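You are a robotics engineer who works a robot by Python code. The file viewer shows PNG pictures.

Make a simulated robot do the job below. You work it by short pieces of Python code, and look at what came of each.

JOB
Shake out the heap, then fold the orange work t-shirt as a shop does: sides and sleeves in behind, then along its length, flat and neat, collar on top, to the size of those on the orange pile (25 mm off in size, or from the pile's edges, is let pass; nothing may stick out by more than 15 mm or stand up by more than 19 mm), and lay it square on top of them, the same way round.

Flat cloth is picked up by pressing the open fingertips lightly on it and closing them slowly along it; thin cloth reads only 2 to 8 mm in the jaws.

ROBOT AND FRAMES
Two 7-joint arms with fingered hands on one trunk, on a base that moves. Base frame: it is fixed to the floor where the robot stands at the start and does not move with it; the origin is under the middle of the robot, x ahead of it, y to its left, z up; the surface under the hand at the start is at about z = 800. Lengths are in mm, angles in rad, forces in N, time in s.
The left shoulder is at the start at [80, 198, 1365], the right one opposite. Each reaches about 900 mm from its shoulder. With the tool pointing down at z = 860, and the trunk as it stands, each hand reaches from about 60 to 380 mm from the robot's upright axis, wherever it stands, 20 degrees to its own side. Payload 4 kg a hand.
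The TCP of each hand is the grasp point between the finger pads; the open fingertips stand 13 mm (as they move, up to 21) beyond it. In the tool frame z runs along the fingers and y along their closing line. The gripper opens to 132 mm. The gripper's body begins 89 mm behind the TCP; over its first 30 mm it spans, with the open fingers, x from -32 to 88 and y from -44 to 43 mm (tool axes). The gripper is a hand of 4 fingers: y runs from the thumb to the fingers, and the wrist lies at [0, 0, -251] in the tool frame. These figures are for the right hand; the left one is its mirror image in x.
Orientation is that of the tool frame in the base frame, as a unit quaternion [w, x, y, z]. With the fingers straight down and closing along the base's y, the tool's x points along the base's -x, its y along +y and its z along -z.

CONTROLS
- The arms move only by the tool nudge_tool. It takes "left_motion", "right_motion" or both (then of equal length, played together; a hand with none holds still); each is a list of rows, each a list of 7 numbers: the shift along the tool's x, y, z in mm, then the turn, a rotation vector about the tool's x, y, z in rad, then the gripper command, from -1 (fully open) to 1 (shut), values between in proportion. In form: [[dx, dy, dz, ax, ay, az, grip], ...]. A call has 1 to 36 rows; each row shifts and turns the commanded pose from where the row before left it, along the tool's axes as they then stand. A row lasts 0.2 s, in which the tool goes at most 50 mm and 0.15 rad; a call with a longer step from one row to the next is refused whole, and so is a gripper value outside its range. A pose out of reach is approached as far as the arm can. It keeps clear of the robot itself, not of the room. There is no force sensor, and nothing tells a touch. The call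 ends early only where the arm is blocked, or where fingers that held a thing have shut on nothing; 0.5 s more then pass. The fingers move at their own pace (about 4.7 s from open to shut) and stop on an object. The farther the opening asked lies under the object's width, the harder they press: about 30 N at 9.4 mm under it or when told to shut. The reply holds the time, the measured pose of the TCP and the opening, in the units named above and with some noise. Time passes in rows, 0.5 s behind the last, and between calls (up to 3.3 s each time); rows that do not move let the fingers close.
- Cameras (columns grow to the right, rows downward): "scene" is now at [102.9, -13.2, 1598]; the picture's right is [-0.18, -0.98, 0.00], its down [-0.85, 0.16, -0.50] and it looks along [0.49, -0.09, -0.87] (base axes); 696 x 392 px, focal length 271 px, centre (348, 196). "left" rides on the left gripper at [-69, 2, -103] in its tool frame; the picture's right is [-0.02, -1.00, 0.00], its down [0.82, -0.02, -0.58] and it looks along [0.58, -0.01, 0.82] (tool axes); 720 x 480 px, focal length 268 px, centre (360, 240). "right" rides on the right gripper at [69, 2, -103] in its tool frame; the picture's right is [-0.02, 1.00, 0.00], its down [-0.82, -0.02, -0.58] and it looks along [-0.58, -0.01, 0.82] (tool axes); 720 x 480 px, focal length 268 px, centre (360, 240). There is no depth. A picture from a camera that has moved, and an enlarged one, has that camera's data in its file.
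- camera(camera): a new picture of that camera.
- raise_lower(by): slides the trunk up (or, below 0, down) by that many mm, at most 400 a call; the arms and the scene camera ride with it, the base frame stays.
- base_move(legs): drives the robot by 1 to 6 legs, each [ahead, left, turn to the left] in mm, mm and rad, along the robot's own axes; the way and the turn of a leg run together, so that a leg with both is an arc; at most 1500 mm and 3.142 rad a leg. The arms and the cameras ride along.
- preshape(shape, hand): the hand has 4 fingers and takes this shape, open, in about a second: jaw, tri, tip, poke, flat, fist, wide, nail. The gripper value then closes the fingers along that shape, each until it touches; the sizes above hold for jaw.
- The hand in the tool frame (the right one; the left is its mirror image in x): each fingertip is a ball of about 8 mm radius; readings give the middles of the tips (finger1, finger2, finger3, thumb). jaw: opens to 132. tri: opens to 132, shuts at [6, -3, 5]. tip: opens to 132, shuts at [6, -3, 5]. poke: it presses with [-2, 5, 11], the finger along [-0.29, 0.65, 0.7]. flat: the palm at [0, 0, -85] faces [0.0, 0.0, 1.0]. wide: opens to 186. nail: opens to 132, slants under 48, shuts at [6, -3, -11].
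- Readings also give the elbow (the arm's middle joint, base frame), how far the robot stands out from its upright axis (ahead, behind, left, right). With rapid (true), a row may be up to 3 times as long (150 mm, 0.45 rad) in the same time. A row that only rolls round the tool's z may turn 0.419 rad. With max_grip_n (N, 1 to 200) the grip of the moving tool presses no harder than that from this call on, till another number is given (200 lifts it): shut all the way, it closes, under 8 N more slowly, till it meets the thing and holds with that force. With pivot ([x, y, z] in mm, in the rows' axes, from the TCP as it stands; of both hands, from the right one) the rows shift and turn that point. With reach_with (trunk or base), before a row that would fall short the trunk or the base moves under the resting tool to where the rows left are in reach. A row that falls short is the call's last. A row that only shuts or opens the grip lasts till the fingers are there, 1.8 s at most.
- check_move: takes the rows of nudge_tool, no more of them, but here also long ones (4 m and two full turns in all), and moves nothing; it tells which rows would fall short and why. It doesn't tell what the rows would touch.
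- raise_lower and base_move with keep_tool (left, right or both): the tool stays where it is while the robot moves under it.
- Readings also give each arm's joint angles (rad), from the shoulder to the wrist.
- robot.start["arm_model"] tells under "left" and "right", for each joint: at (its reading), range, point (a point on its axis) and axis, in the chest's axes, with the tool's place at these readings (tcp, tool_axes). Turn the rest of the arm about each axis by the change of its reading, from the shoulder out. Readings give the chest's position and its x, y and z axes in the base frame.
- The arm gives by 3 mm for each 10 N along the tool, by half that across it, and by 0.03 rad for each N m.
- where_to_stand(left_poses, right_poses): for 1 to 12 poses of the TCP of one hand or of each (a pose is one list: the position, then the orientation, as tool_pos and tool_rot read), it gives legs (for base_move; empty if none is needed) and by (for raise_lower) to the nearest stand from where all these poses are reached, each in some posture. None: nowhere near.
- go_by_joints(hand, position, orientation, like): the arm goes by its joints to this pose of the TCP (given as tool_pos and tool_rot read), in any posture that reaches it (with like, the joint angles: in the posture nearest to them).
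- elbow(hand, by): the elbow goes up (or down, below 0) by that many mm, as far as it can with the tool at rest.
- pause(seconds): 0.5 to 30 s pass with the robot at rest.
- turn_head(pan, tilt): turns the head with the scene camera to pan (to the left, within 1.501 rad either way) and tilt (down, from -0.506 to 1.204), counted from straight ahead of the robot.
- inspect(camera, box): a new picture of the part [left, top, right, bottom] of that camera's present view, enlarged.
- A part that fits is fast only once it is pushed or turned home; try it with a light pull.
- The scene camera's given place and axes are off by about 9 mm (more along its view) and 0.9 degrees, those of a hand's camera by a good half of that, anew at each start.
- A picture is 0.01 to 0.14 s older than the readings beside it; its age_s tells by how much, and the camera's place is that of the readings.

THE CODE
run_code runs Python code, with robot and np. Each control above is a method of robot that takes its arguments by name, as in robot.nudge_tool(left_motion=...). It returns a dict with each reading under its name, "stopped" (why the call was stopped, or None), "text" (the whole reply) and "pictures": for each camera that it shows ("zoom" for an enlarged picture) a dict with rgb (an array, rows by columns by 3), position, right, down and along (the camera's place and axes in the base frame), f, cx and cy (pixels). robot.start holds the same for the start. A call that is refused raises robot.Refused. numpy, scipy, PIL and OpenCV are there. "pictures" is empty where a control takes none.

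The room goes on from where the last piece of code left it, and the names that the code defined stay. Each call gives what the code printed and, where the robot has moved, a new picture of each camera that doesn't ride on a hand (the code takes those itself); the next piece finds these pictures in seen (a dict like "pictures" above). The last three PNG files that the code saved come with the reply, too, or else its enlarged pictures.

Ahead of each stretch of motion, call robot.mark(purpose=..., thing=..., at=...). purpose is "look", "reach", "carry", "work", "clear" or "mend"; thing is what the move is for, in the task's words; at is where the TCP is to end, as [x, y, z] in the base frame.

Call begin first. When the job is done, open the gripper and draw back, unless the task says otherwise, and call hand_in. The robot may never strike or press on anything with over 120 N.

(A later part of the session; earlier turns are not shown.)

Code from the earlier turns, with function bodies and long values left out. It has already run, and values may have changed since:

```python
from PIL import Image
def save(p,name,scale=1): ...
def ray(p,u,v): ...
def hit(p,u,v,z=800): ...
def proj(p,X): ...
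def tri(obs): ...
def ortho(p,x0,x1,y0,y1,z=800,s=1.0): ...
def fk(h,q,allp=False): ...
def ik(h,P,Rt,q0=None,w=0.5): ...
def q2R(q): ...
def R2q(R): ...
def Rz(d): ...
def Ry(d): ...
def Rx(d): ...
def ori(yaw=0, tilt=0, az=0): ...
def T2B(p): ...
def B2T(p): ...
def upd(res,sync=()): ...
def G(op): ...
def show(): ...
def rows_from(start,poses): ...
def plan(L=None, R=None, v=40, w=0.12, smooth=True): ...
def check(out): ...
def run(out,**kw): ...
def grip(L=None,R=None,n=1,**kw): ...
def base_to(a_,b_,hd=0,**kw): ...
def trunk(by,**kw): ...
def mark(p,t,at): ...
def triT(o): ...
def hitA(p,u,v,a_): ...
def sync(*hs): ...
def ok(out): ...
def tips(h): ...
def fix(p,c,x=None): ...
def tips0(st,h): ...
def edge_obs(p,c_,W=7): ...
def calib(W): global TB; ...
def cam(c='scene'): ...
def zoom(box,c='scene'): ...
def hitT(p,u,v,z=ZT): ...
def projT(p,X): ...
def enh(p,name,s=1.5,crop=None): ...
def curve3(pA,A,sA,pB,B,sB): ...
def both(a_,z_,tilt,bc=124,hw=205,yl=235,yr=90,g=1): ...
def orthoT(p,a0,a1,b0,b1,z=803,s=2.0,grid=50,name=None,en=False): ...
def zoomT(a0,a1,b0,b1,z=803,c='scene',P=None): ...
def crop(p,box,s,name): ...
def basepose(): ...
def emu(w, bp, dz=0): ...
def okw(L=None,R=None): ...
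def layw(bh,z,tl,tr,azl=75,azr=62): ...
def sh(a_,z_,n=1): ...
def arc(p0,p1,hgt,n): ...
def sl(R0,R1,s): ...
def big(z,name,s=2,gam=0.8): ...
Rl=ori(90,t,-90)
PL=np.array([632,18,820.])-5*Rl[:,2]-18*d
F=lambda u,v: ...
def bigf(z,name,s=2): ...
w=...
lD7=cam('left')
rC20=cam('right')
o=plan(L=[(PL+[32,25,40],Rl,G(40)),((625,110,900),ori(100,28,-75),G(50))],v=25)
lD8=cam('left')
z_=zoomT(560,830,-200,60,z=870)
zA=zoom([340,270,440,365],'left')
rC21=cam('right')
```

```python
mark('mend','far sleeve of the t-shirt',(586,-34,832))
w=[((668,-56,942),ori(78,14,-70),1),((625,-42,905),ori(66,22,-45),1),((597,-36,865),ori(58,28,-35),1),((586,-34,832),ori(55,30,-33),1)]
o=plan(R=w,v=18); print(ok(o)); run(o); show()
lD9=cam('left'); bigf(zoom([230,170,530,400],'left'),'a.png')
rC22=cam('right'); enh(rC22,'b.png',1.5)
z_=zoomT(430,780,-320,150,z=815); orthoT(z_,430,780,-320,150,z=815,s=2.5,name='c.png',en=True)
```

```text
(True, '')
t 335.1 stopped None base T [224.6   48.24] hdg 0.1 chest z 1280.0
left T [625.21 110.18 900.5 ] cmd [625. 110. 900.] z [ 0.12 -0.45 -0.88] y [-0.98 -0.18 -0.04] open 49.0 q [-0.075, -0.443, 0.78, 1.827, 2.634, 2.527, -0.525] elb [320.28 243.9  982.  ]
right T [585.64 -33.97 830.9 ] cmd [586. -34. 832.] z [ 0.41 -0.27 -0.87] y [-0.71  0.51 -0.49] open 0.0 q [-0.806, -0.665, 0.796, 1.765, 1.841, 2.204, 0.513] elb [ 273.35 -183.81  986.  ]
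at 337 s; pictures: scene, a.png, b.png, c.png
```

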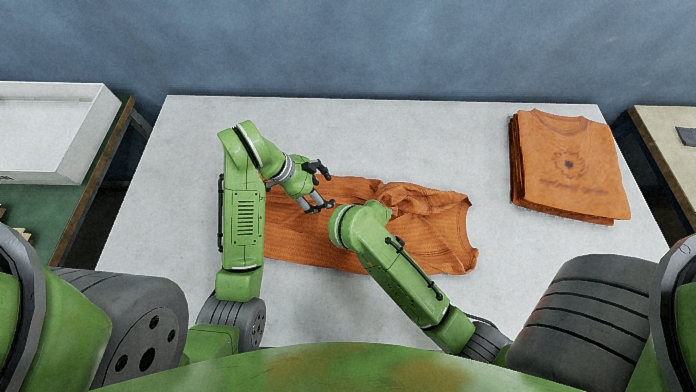

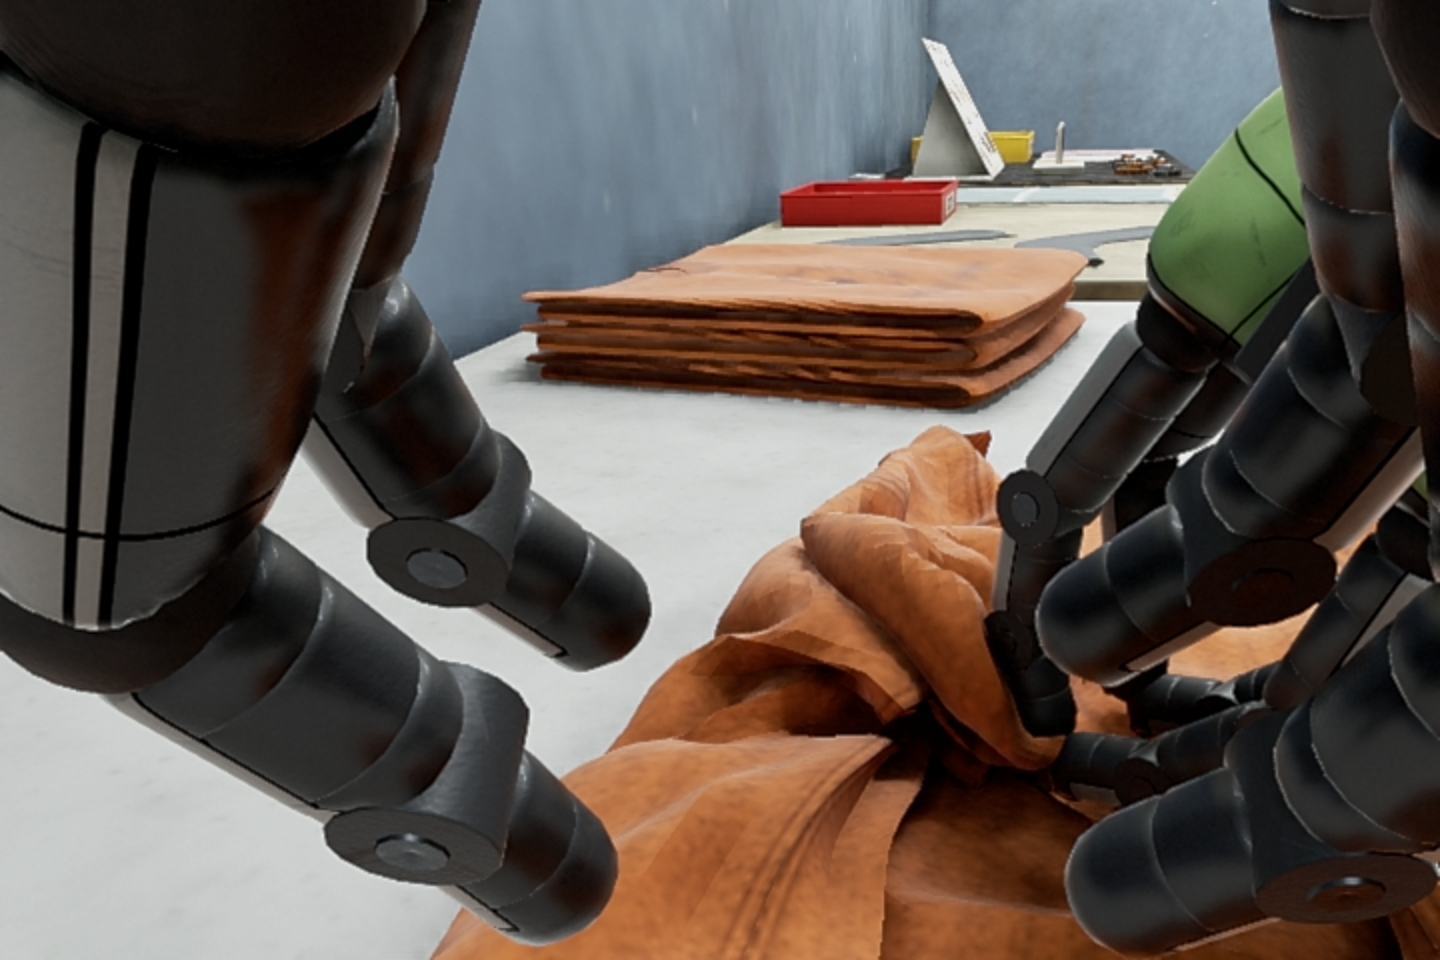

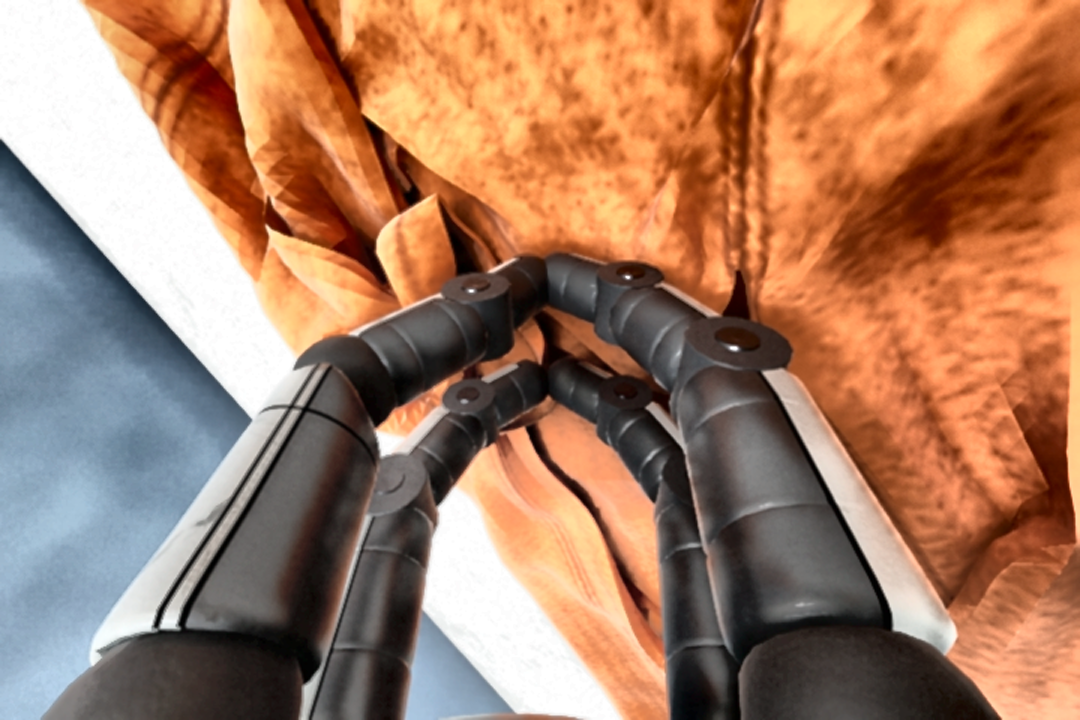

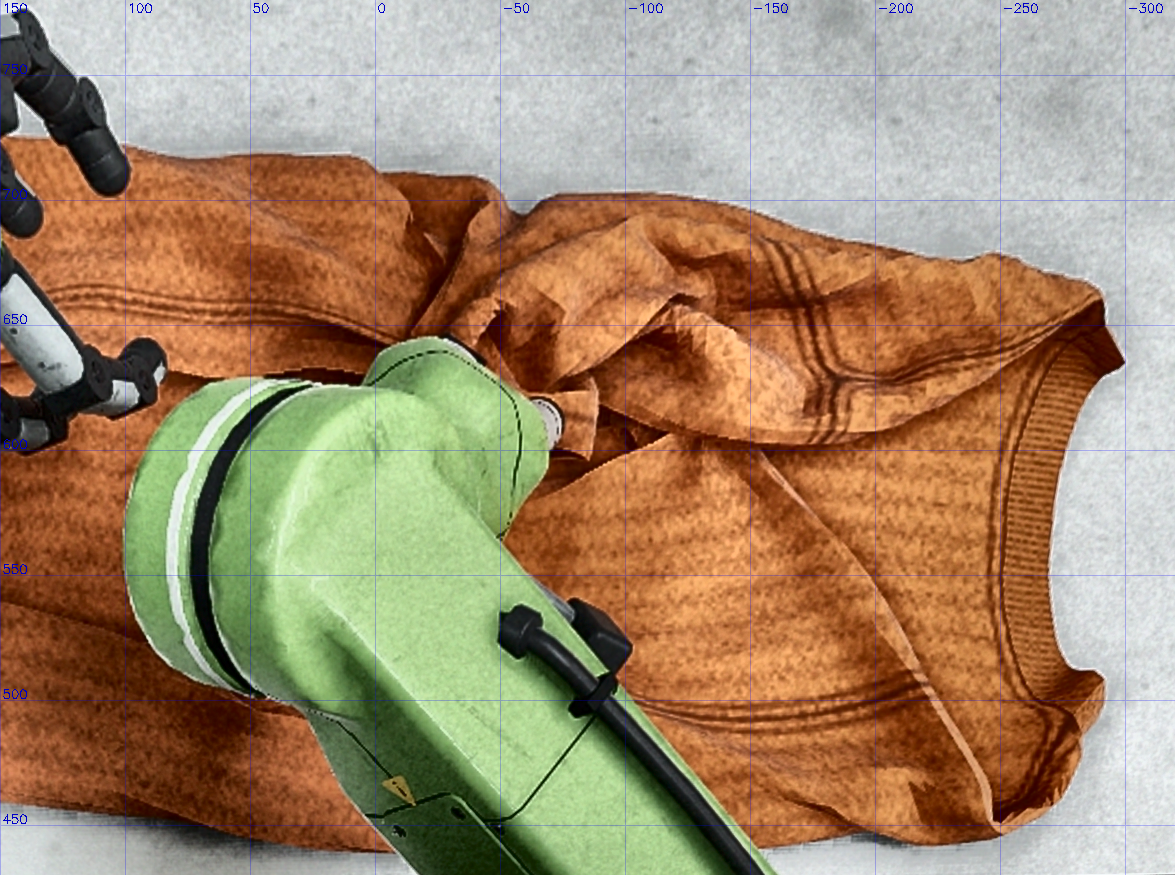

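```python
FA=lambda u,v:(zA,719.5-u/2,479.5-v/2)
im=np.asarray(rC21['rgb']).astype('uint8')[100:300,330:560][::-1,::-1]
Image.fromarray(im).resize((230*6,200*6),Image.BICUBIC).save('a.png')
print(triT([FA(1170,800),(rC20,745/1.5,305/1.5)]),triT([FA(1060,485),(rC20,670/1.5,232/1.5)]),triT([FA(1180,660),(rC20,700/1.5,240/1.5)]))
for nm,u in [('pinch',(680,130)),('armpit',(795,570)),('fold',(1170,800)),('c1',(1180,660)),('c2',(1060,485))]:
    q=FA(*u); print(nm,[np.round(hitT(q[0],q[1],q[2],z)) for z in (940,915,900,885,870)])
```

```text
(array([631.11, -50.96, 886.09]), array([20.7, 20.7])) (array([658.92, -89.15, 905.41]), array([11., 11.])) (array([643.18, -82.58, 888.21]), array([12., 12.]))
pinch [array([ 717., -101.,  940.]), array([ 825., -416.,  915.]), array([ 890., -605.,  900.]), array([ 956., -795.,  885.]), array([1021., -984.,  870.])]
armpit [array([639., 115., 940.]), array([672.,   9., 915.]), array([692., -55., 900.]), array([ 712., -119.,  885.]), array([ 732., -182.,  870.])]
fold [array([618., 144., 940.]), array([631.,  66., 915.]), array([639.,  19., 900.]), array([647., -27., 885.]), array([655., -74., 870.])]
c1 [array([620., 127., 940.]), array([636.,  34., 915.]), array([645., -23., 900.]), array([654., -79., 885.]), array([ 663., -135.,  870.])]
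c2 [array([631.,  97., 940.]), array([657., -27., 915.]), array([ 672., -101.,  900.]), array([ 688., -175.,  885.]), array([ 703., -249.,  870.])]
at 337 s; pictures: a.png
```

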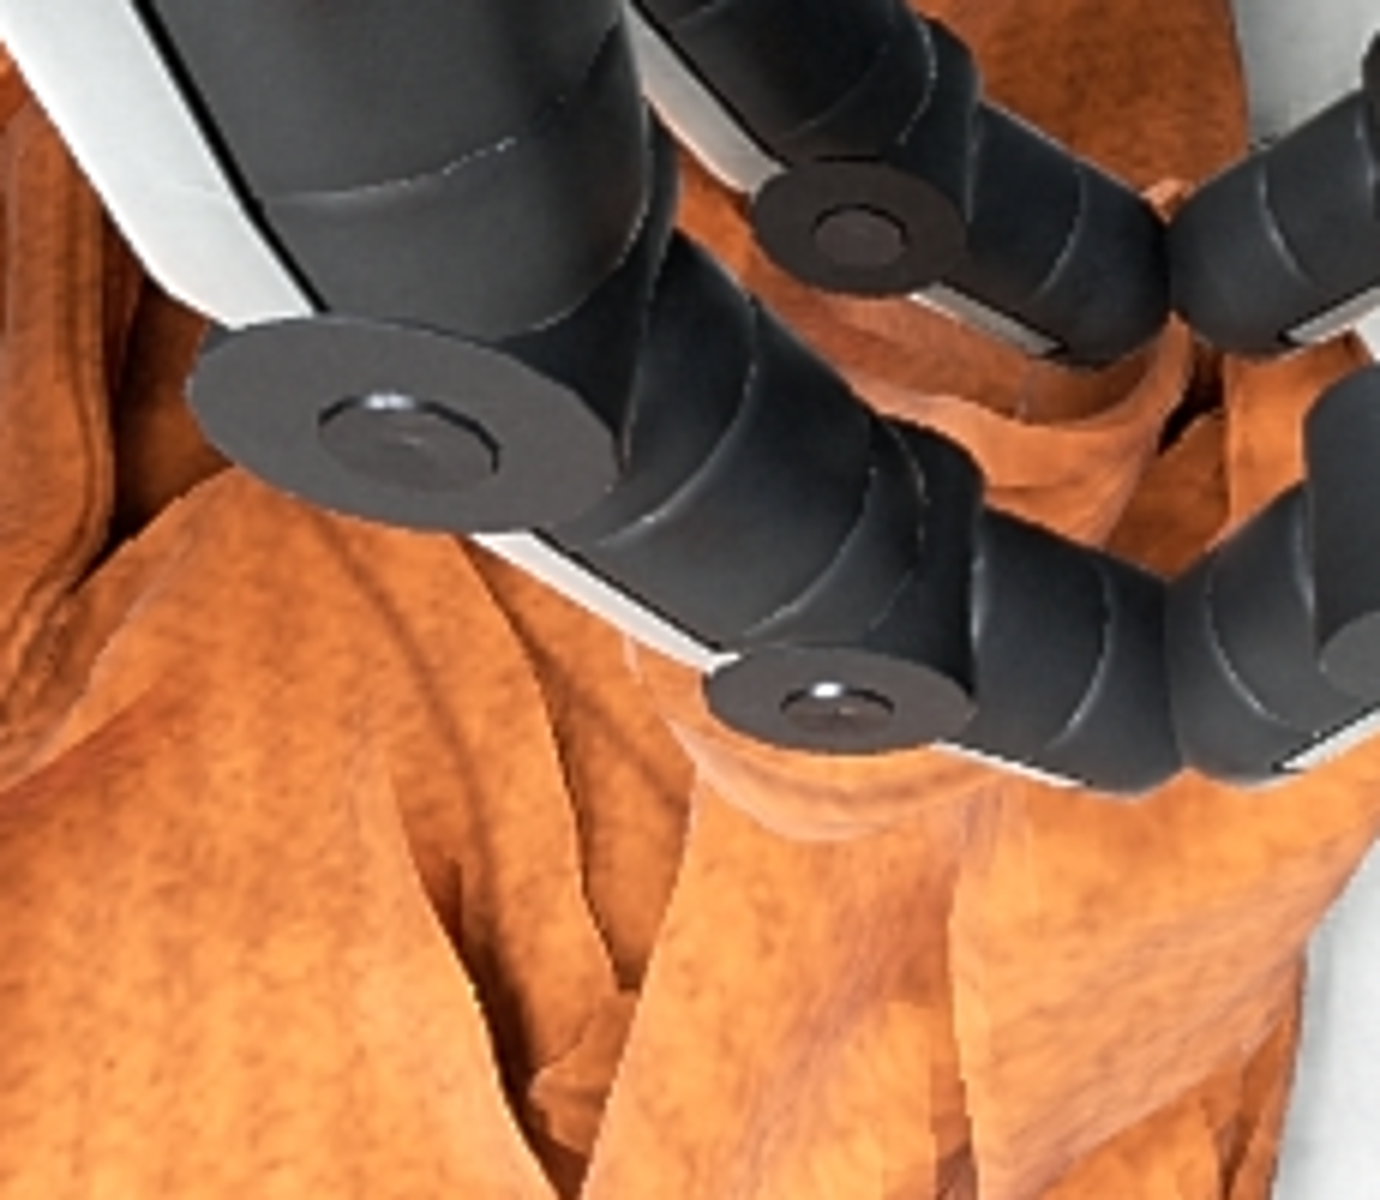

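```python
mark('mend','far sleeve of the t-shirt',(830,-45,832))
w=[((610,-42,890),ori(62,22,-35),1),((665,-52,935),ori(75,12,-50),1),((730,-55,945),ori(88,5,-80),1),((795,-50,905),ori(92,3,-90),1),((828,-46,850),ori(92,3,-90),1)]
o=plan(R=w,v=24); r_=ok(o); print(r_)
if r_[0]: run(o)
show()
bigf(zoom([200,170,560,410],'left'),'a.png')
rC23=cam('right'); enh(rC23,'b.png',1.5)
z_=zoomT(430,950,-320,200,z=815); orthoT(z_,430,950,-320,200,z=815,s=2.0,name='c.png',en=True)
```

```text
(True, '')
t 340.7 stopped None base T [224.6   48.24] hdg 0.1 chest z 1277.2
left T [625.14 110.37 900.5 ] cmd [625. 110. 900.] z [ 0.12 -0.45 -0.88] y [-0.98 -0.18 -0.04] open 49.0 q [-0.075, -0.45, 0.791, 1.833, 2.623, 2.541, -0.532] elb [320.28 243.9  980.  ]
right T [827.56 -46.53 848.6 ] cmd [828. -46. 850.] z [-0.01 -0.05 -1.  ] y [-1.   -0.03  0.01] open 0.0 q [-0.213, 0.365, 0.785, 0.592, 2.323, 2.192, -0.588] elb [ 528.19 -100.68 1085.  ]
at 342 s; pictures: scene, a.png, b.png, c.png
```

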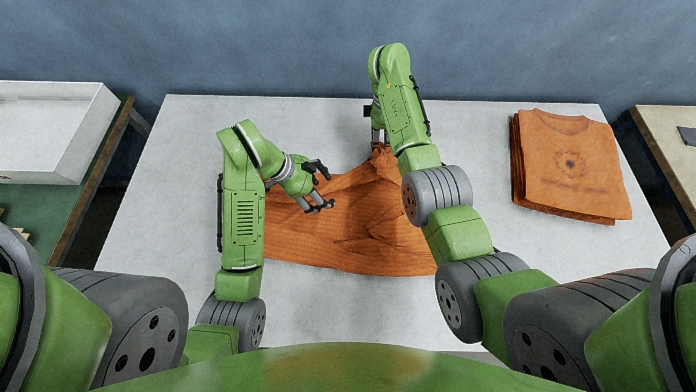

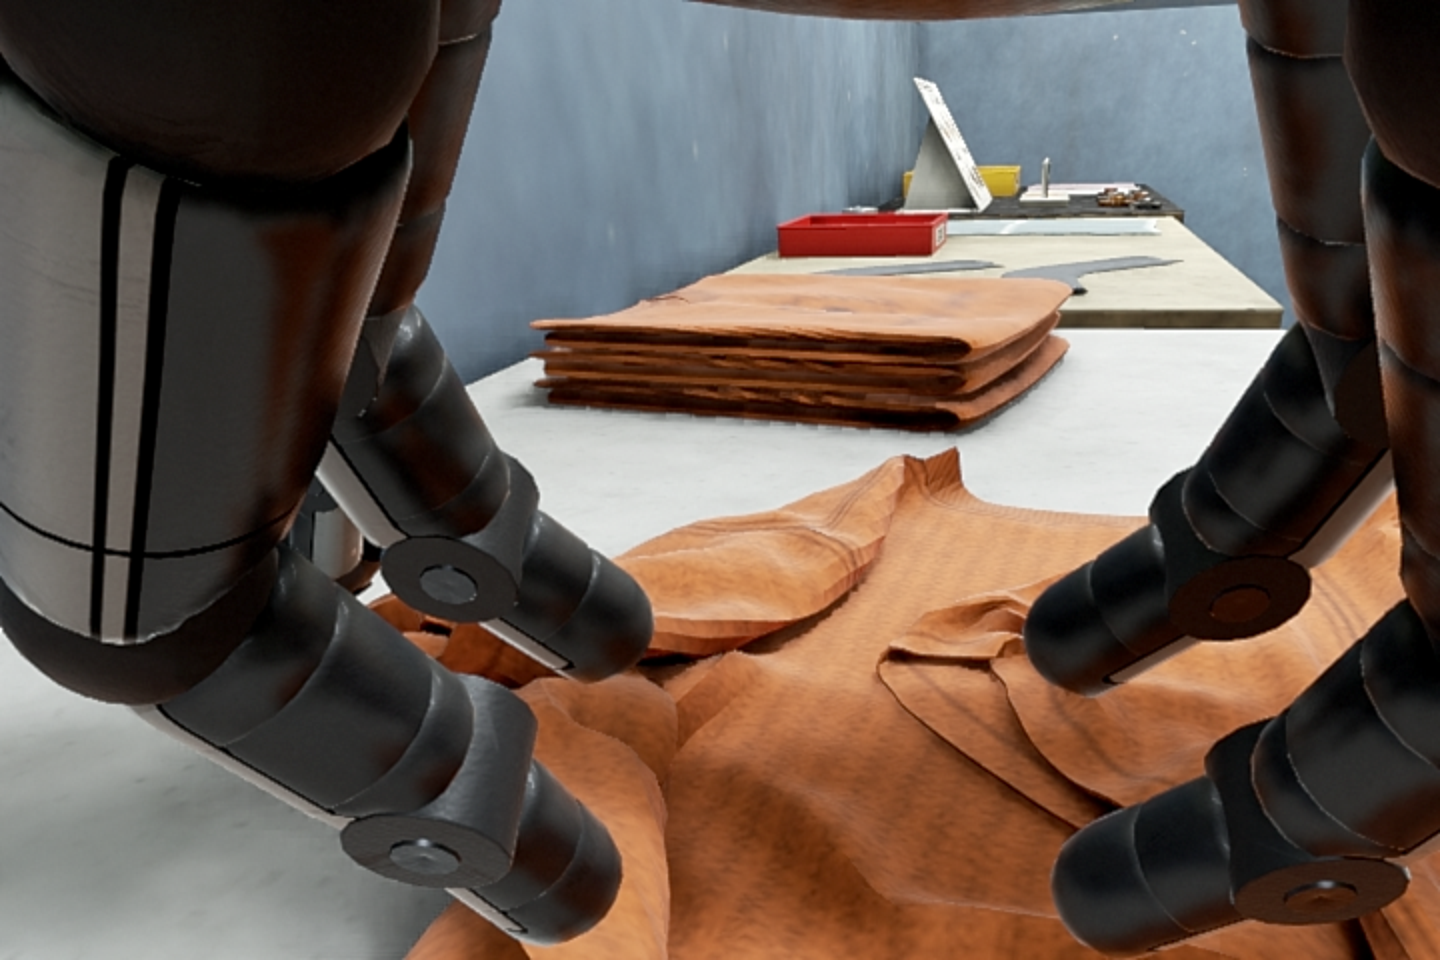

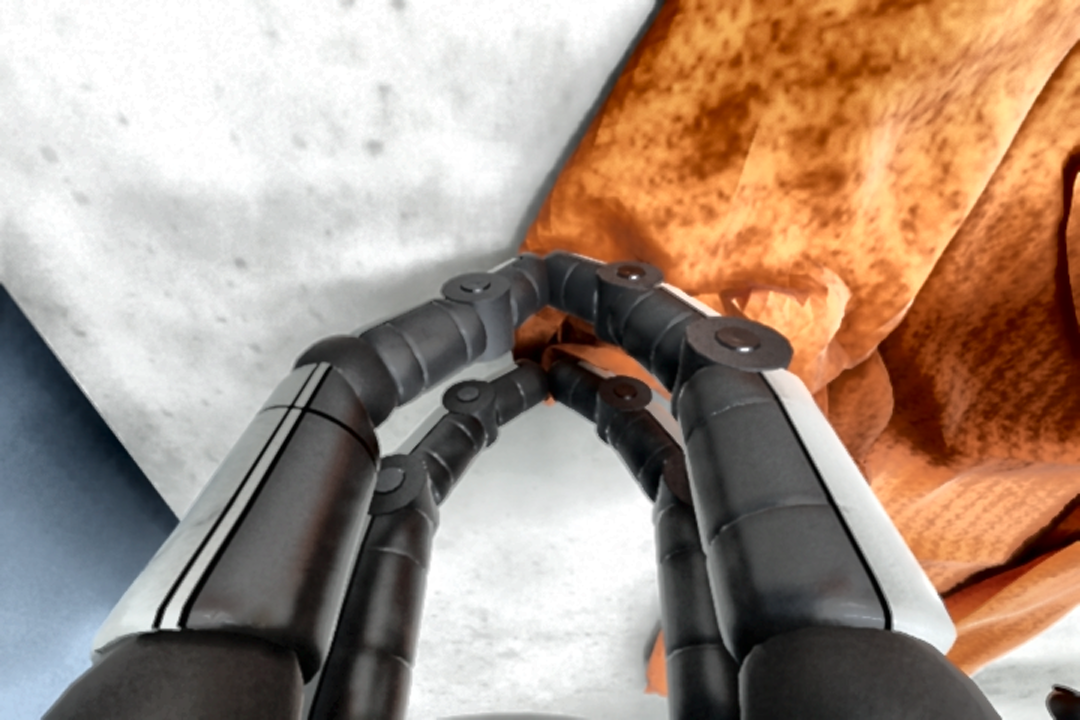

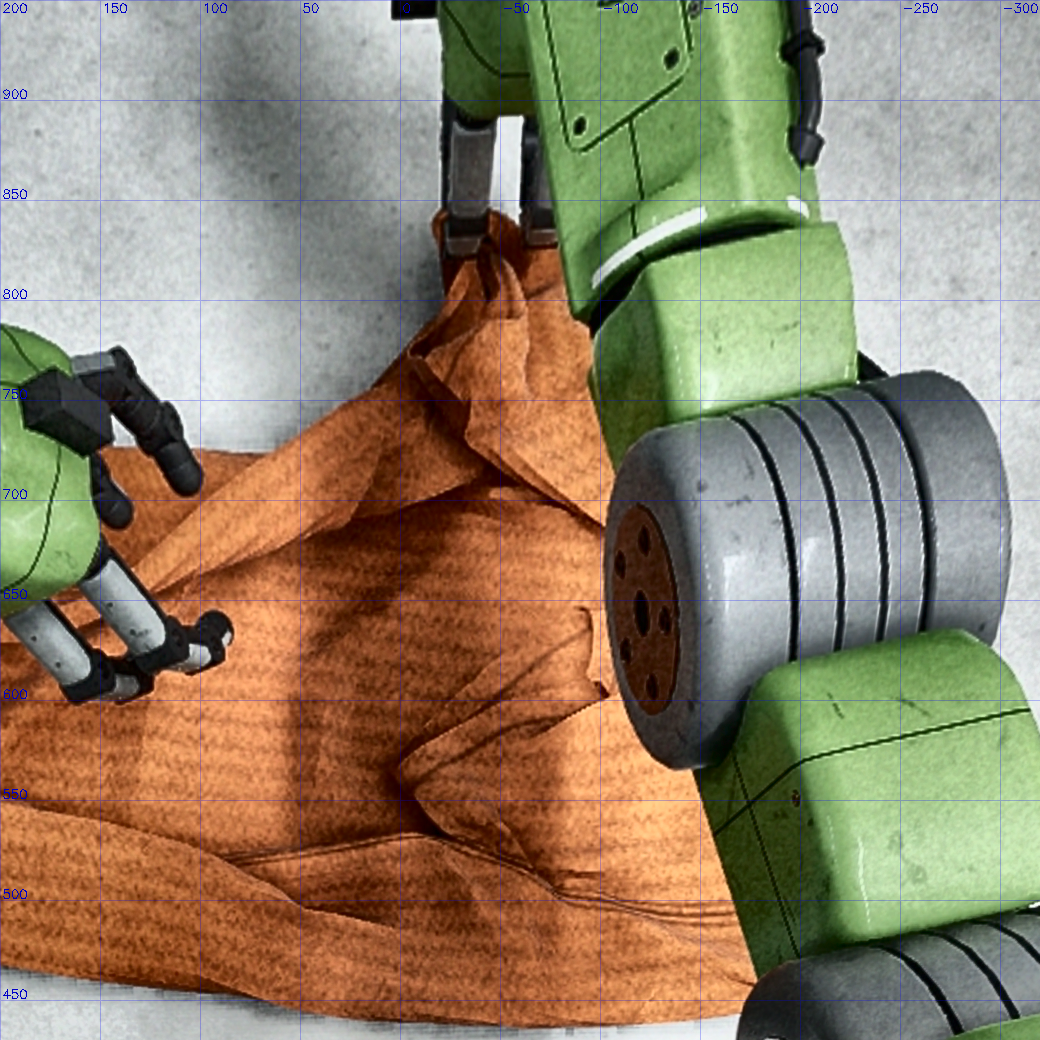

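```python
run(plan(R=[((838,-44,834),ori(92,3,-90),1)],v=14))
grip(R=G(22),n=1)
mark('reach','top corner of the far sleeve',(770,-70,830))
o=plan(R=[((836,-46,880),ori(90,3,-90),G(40)),((790,-75,925),ori(60,3,0),G(50))],v=25); print(ok(o)); run(o); show()
rE0=cam('right'); enh(rE0,'a.png',1.5)
orthoT(rE0,600,920,-320,60,z=822,s=2.8,name='b.png',en=True)
bigf(zoom([380,200,620,360],'left'),'c.png')
```

```text
(True, '')
t 348.4 stopped None base T [224.6   48.24] hdg 0.1 chest z 1277.2
left T [625.15 110.05 900.5 ] cmd [625. 110. 900.] z [ 0.12 -0.45 -0.88] y [-0.98 -0.18 -0.04] open 49.0 q [-0.075, -0.449, 0.791, 1.829, 2.623, 2.541, -0.532] elb [320.61 242.95 980.  ]
right T [789.29 -75.76 924.5 ] cmd [790. -75. 925.] z [ 0.05  0.   -1.  ] y [-0.86  0.5  -0.05] open 50.4 q [-0.15, 0.075, 1.121, 0.805, 2.122, 2.538, -0.332] elb [ 484.89 -122.24 1082.  ]
at 348 s; pictures: scene, a.png, b.png, c.png
```

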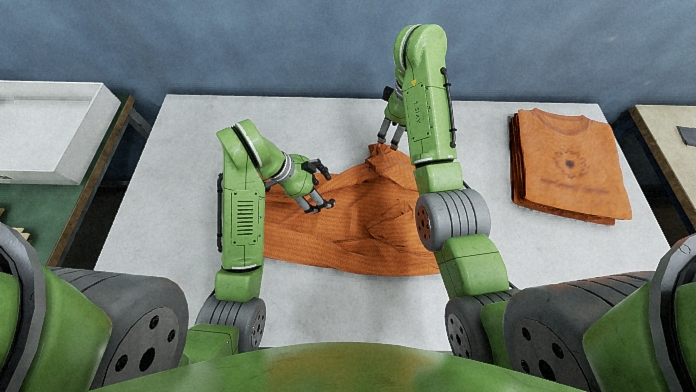

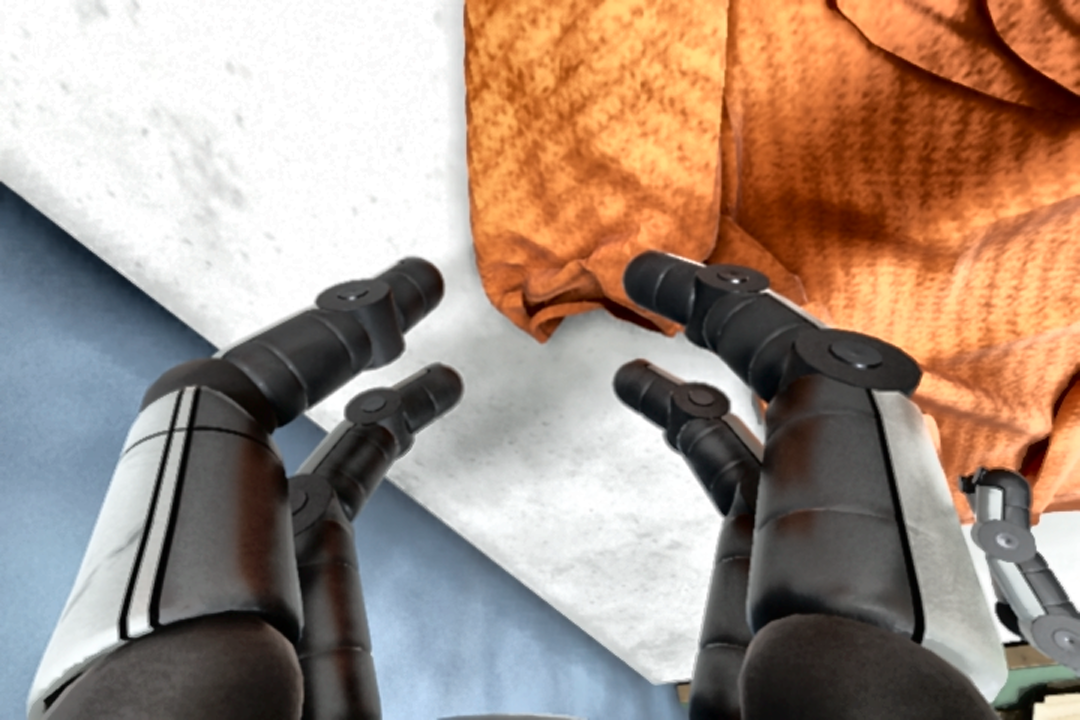

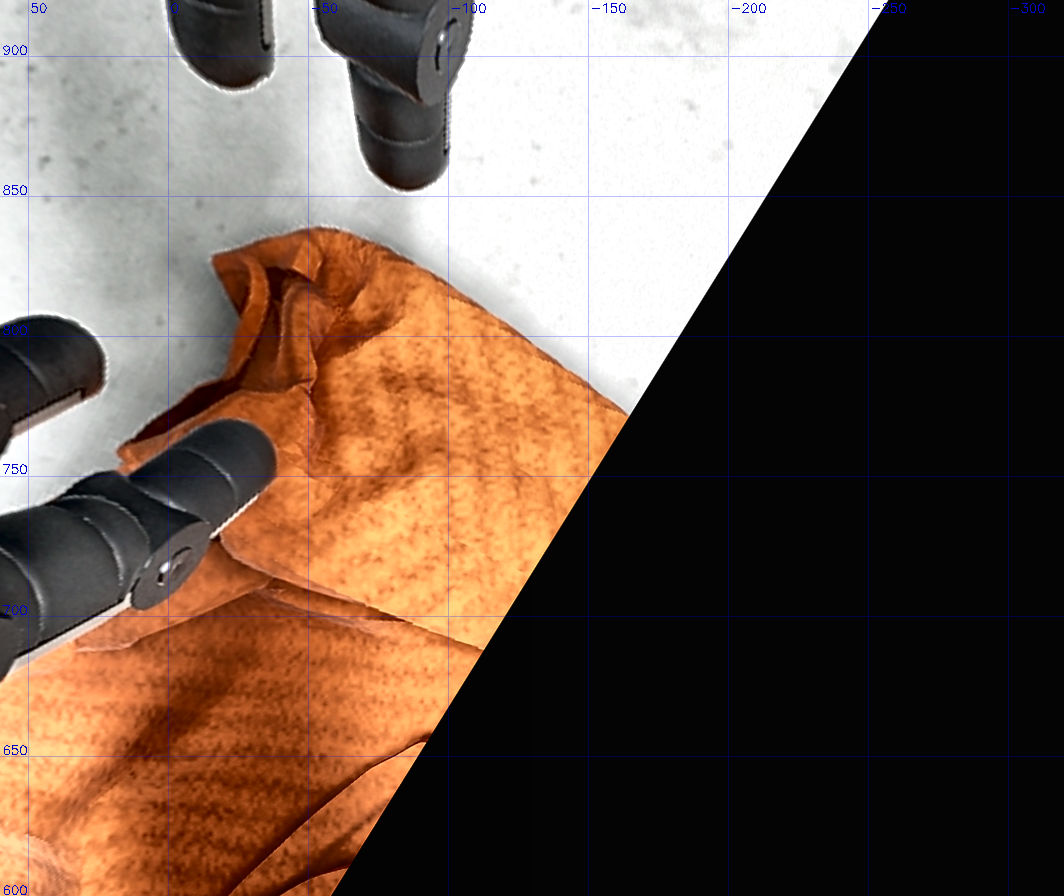

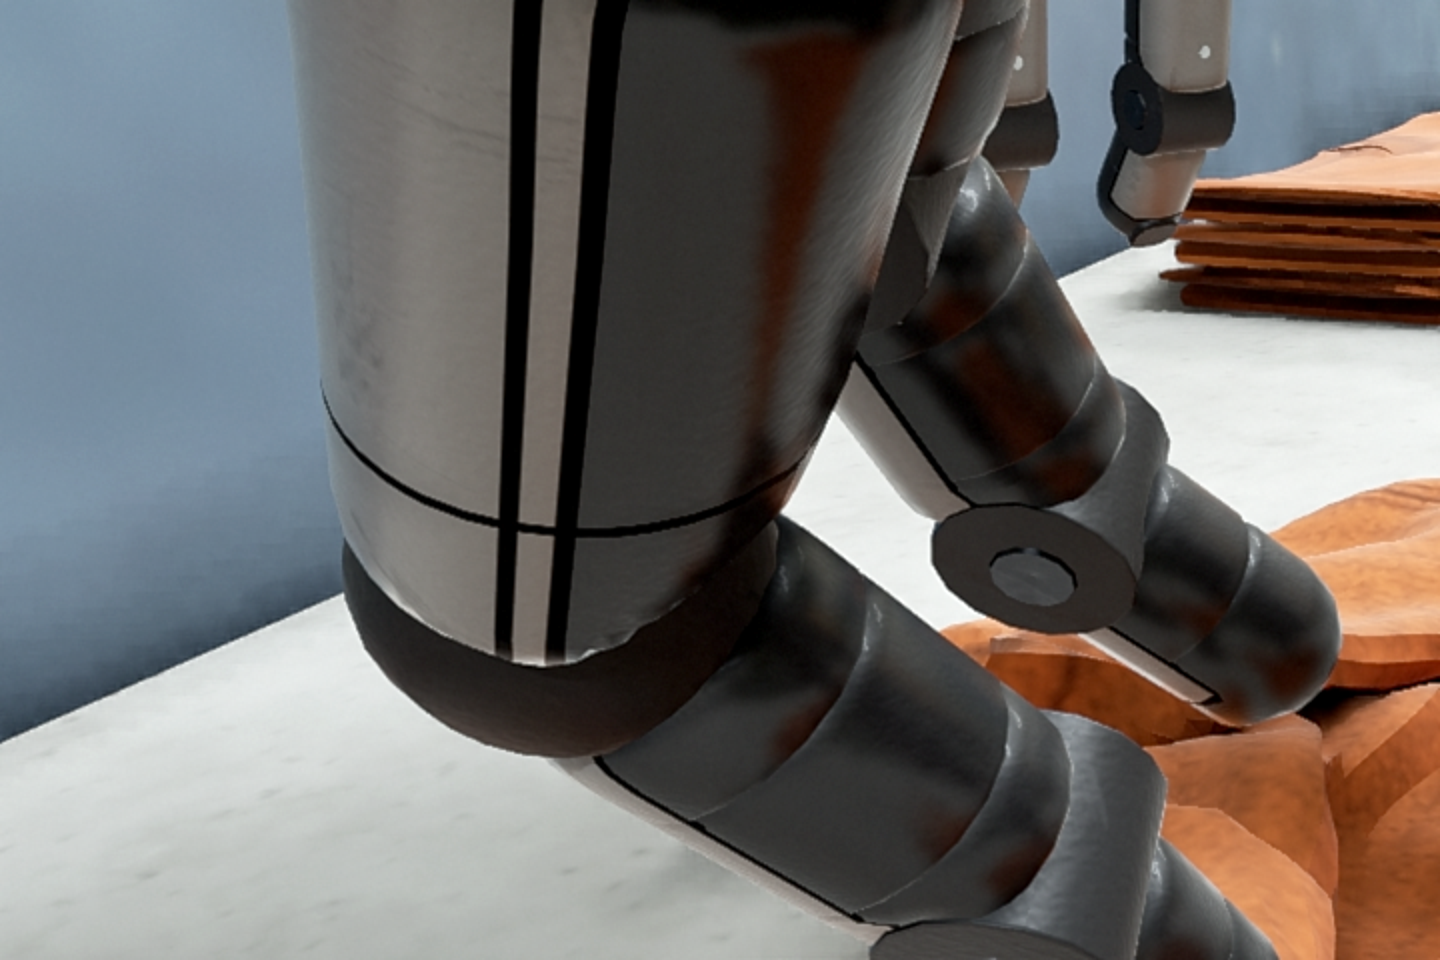

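```python
zE=zoomT(700,860,-110,50,z=822); big(zE,'a.png',2)
zE2=zoom([300,110,480,250],'right'); bigf(zE2,'b.png')
zE3=zoom([270,250,470,370],'left'); bigf(zE3,'c.png')
```

```text
at 348 s; pictures: a.png, b.png, c.png
```

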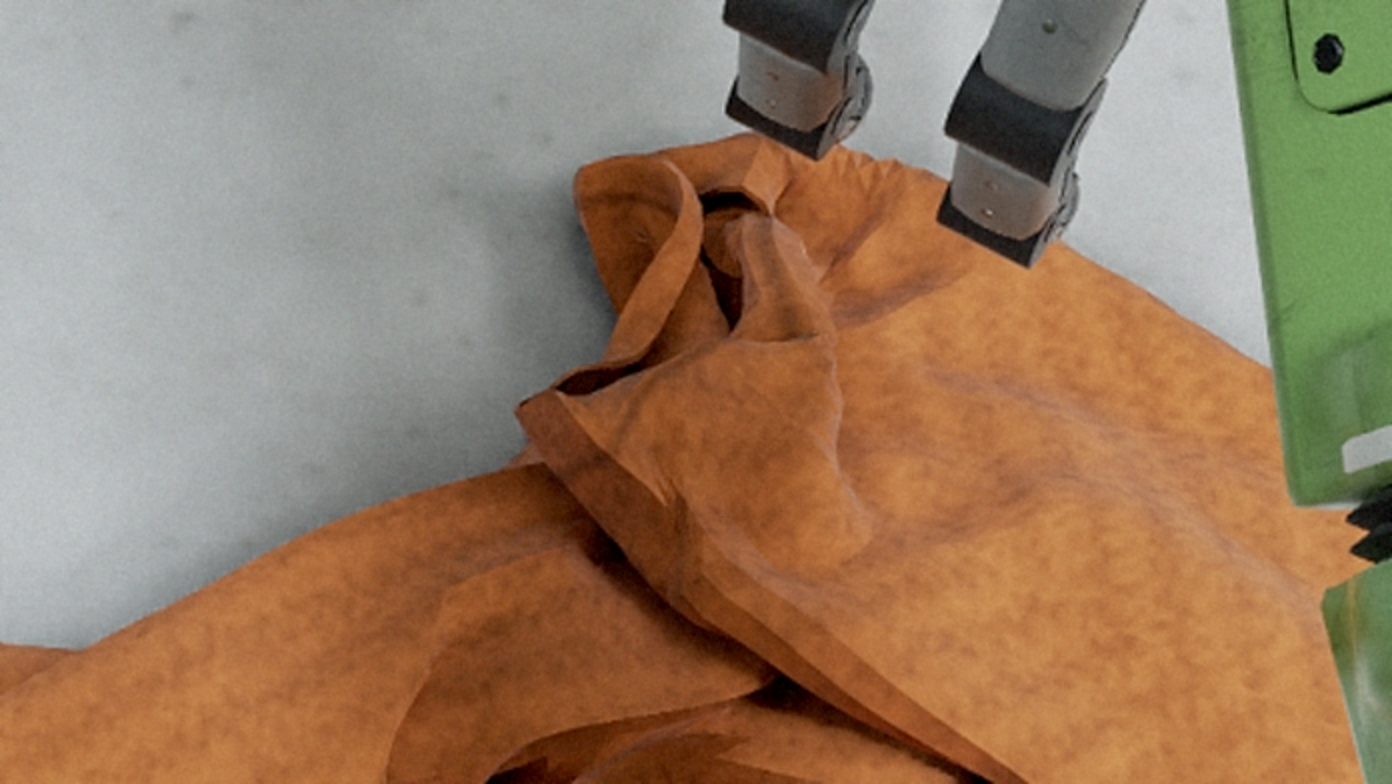

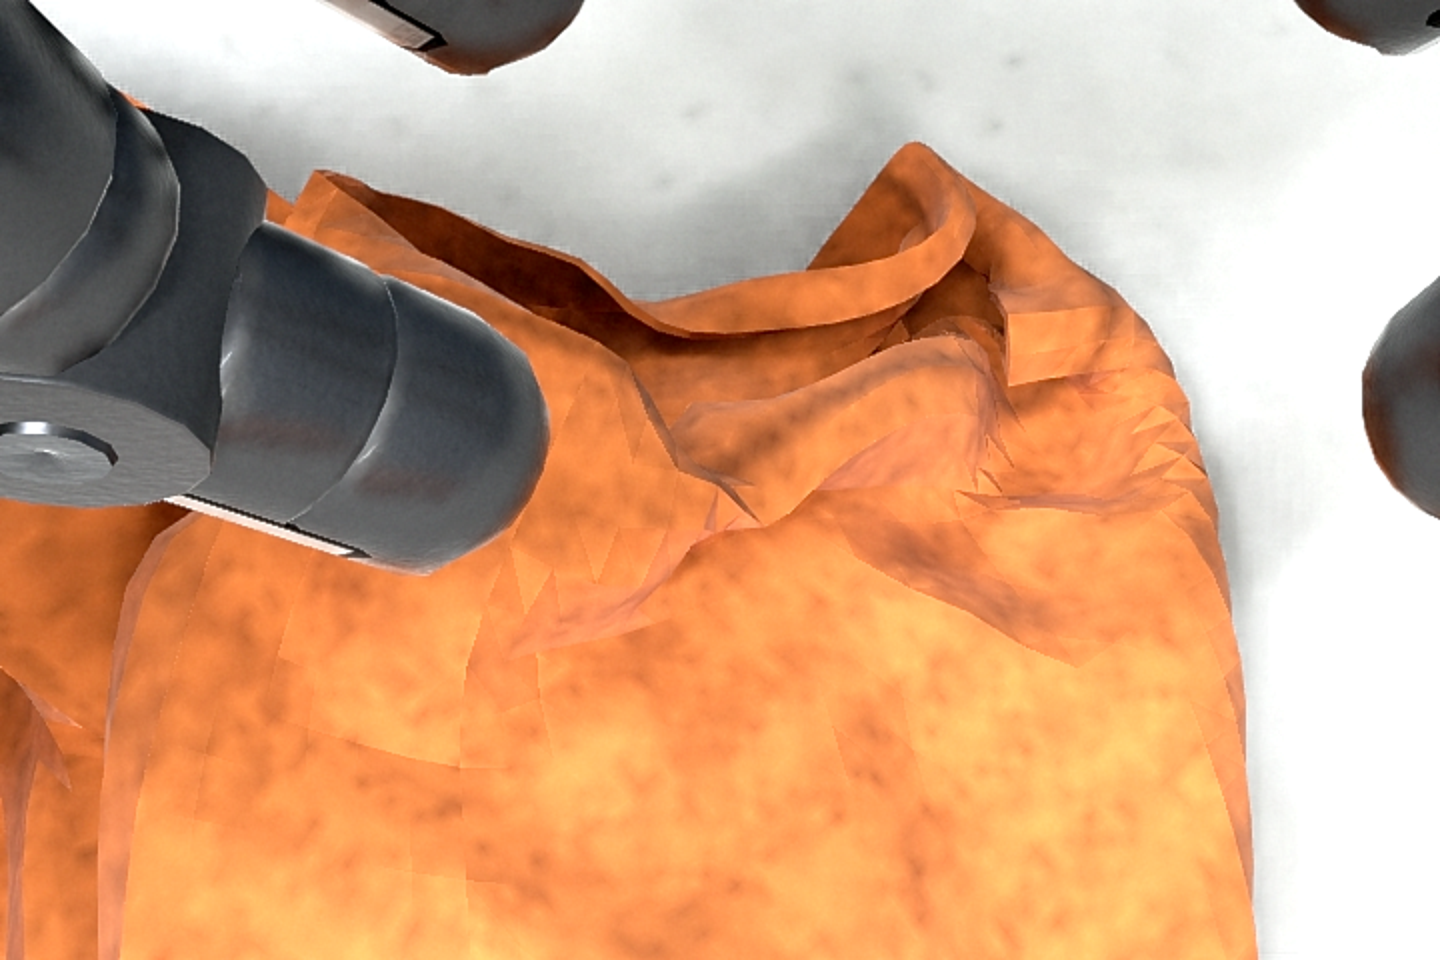

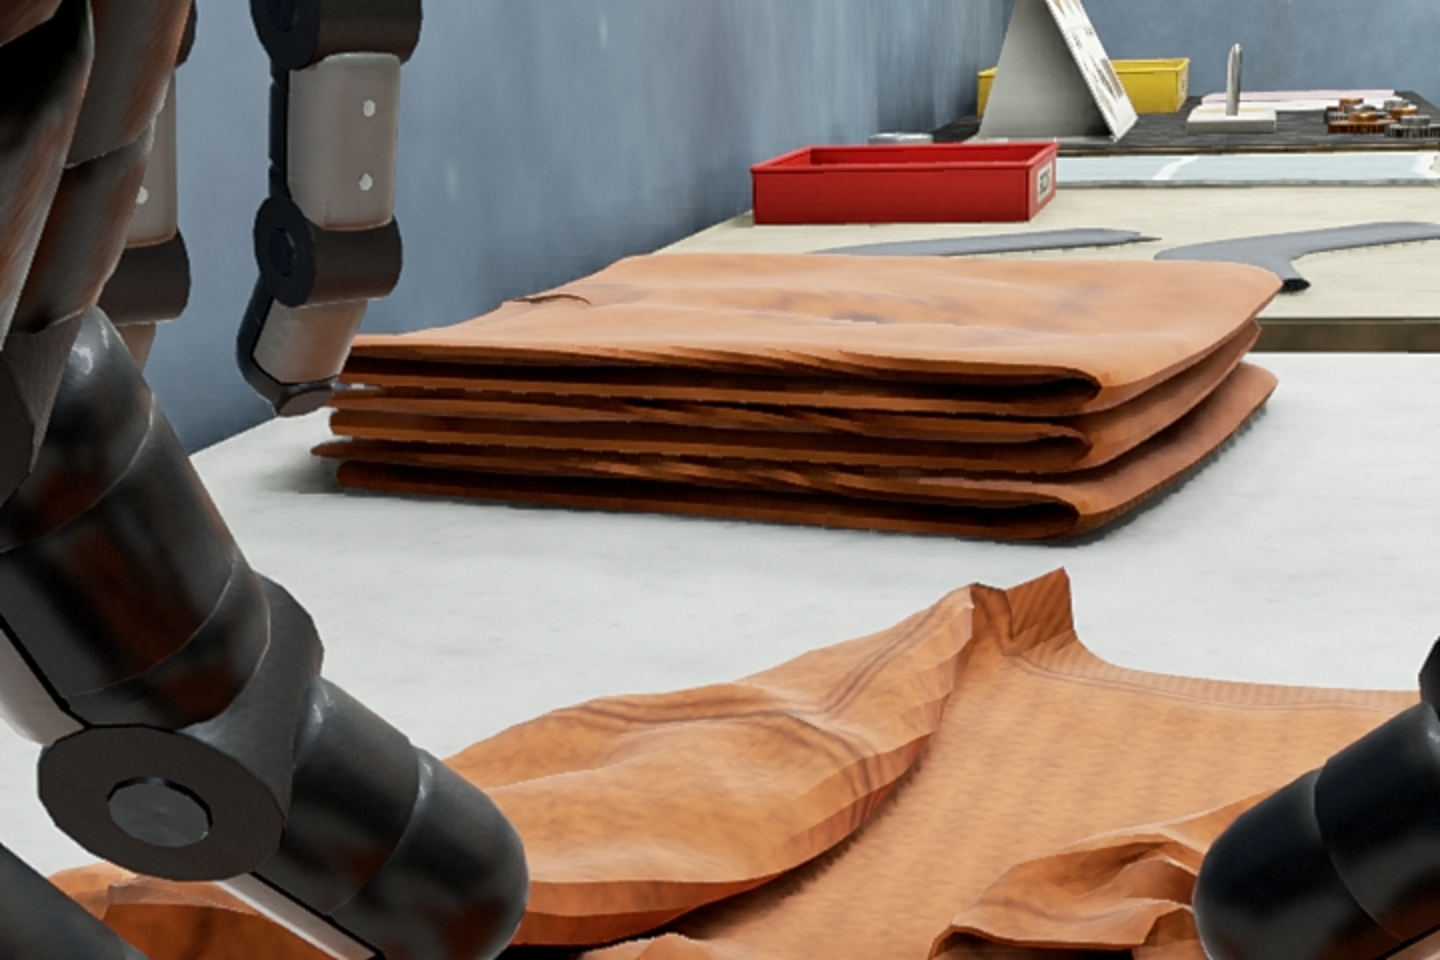

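```python
F2=lambda u,v:(zE2,719.5-u/2,479.5-v/2)
for nm,u0,u1 in [('Tfold',(318,172),(515,410)),('Tfold top',(335,190),(555,392)),('P',(915,142),(578,175)),('dogear',(1010,385),(773,213)),('upper end',(680,468),(730,338)),('crease a',(762,522),(832,340)),('crease b',(510,655),(868,535)),('upper kink',(628,365),(670,358)),('lower kink',(580,260),(600,365)),('lobe',(980,345),(765,218)),('inner kink',(165,535),(700,615))]:
    print(nm,triT([F2(*u0),(zE,u1[0]/2,u1[1]/2)]))
orthoT(zE,700,860,-110,50,z=832,s=6,grid=25,name='a.png',en=True)
```

```text
Tfold (array([757.36,   3.09, 843.48]), array([0.3, 0.3]))
Tfold top (array([757.97,  -3.53, 848.22]), array([0.2, 0.2]))
P (array([830.58, -11.03, 813.04]), array([1.2, 1.2]))
dogear (array([823.18, -47.62, 811.09]), array([0.2, 0.2]))
upper end (array([782.4 , -39.29, 824.49]), array([3.7, 3.7]))
crease a (array([783.66, -54.63, 828.35]), array([0.4, 0.4]))
crease b (array([750.27, -56.64, 823.78]), array([5.6, 5.6]))
upper kink (array([780.88, -26.63, 824.25]), array([0.6, 0.6]))
lower kink (array([780.33, -12.9 , 825.52]), array([1.5, 1.5]))
lobe (array([819.29, -44.53, 817.32]), array([1.8, 1.8]))
inner kink (array([725.75, -27.37, 832.61]), array([2.9, 2.9]))
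at 348 s; pictures: a.png
```

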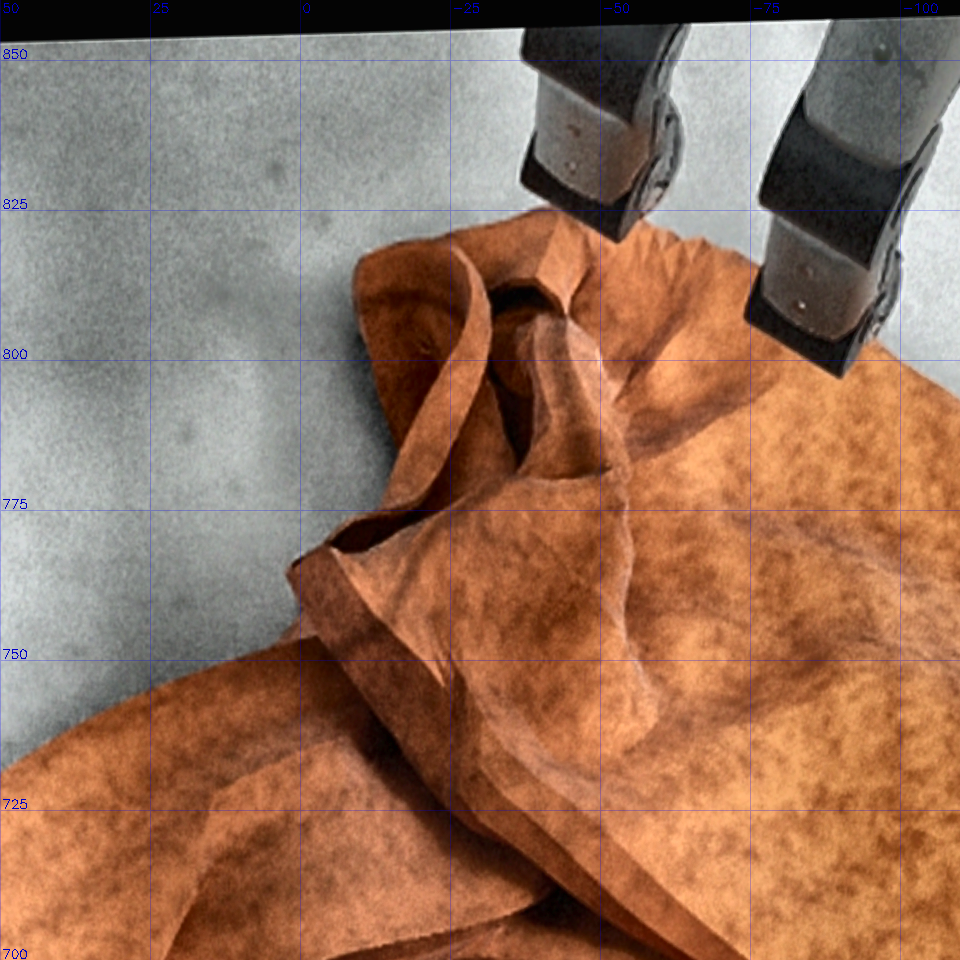

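```python
mark('reach','top corner of the far sleeve',(767,-58,827))
o=plan(R=[((770,-60,870),ori(55,0,0),G(48)),((767,-58,846),ori(55,0,0),G(48)),((767,-58,826),ori(55,0,0),G(48))],v=22); print(ok(o)); run(o)
rE1=cam('right'); enh(rE1,'a.png',1.5)
grip(R=1,n=2)
rE2=cam('right'); enh(rE2,'b.png',1.5)
mark('mend','far sleeve of the t-shirt',(870,-135,920))
run(plan(R=[((770,-72,875),ori(62,0,0),1)],v=14)); show()
zE=zoomT(690,880,-130,60,z=840); big(zE,'c.png',2)
```

```text
(True, '')
t 354.4 stopped None base T [224.6   48.24] hdg 0.1 chest z 1277.1
left T [625.34 110.12 900.4 ] cmd [625. 110. 900.] z [ 0.12 -0.45 -0.88] y [-0.98 -0.18 -0.04] open 49.0 q [-0.075, -0.449, 0.791, 1.829, 2.623, 2.541, -0.532] elb [320.61 242.95 980.  ]
right T [769.79 -73.07 873.7 ] cmd [770. -72. 875.] z [ 0.  0. -1.] y [-0.88  0.47  0.  ] open 0.0 q [-0.159, 0.037, 1.011, 0.869, 2.182, 2.471, -0.304] elb [ 472.25 -122.44 1057.  ]
at 355 s; pictures: scene, a.png, b.png, c.png
```

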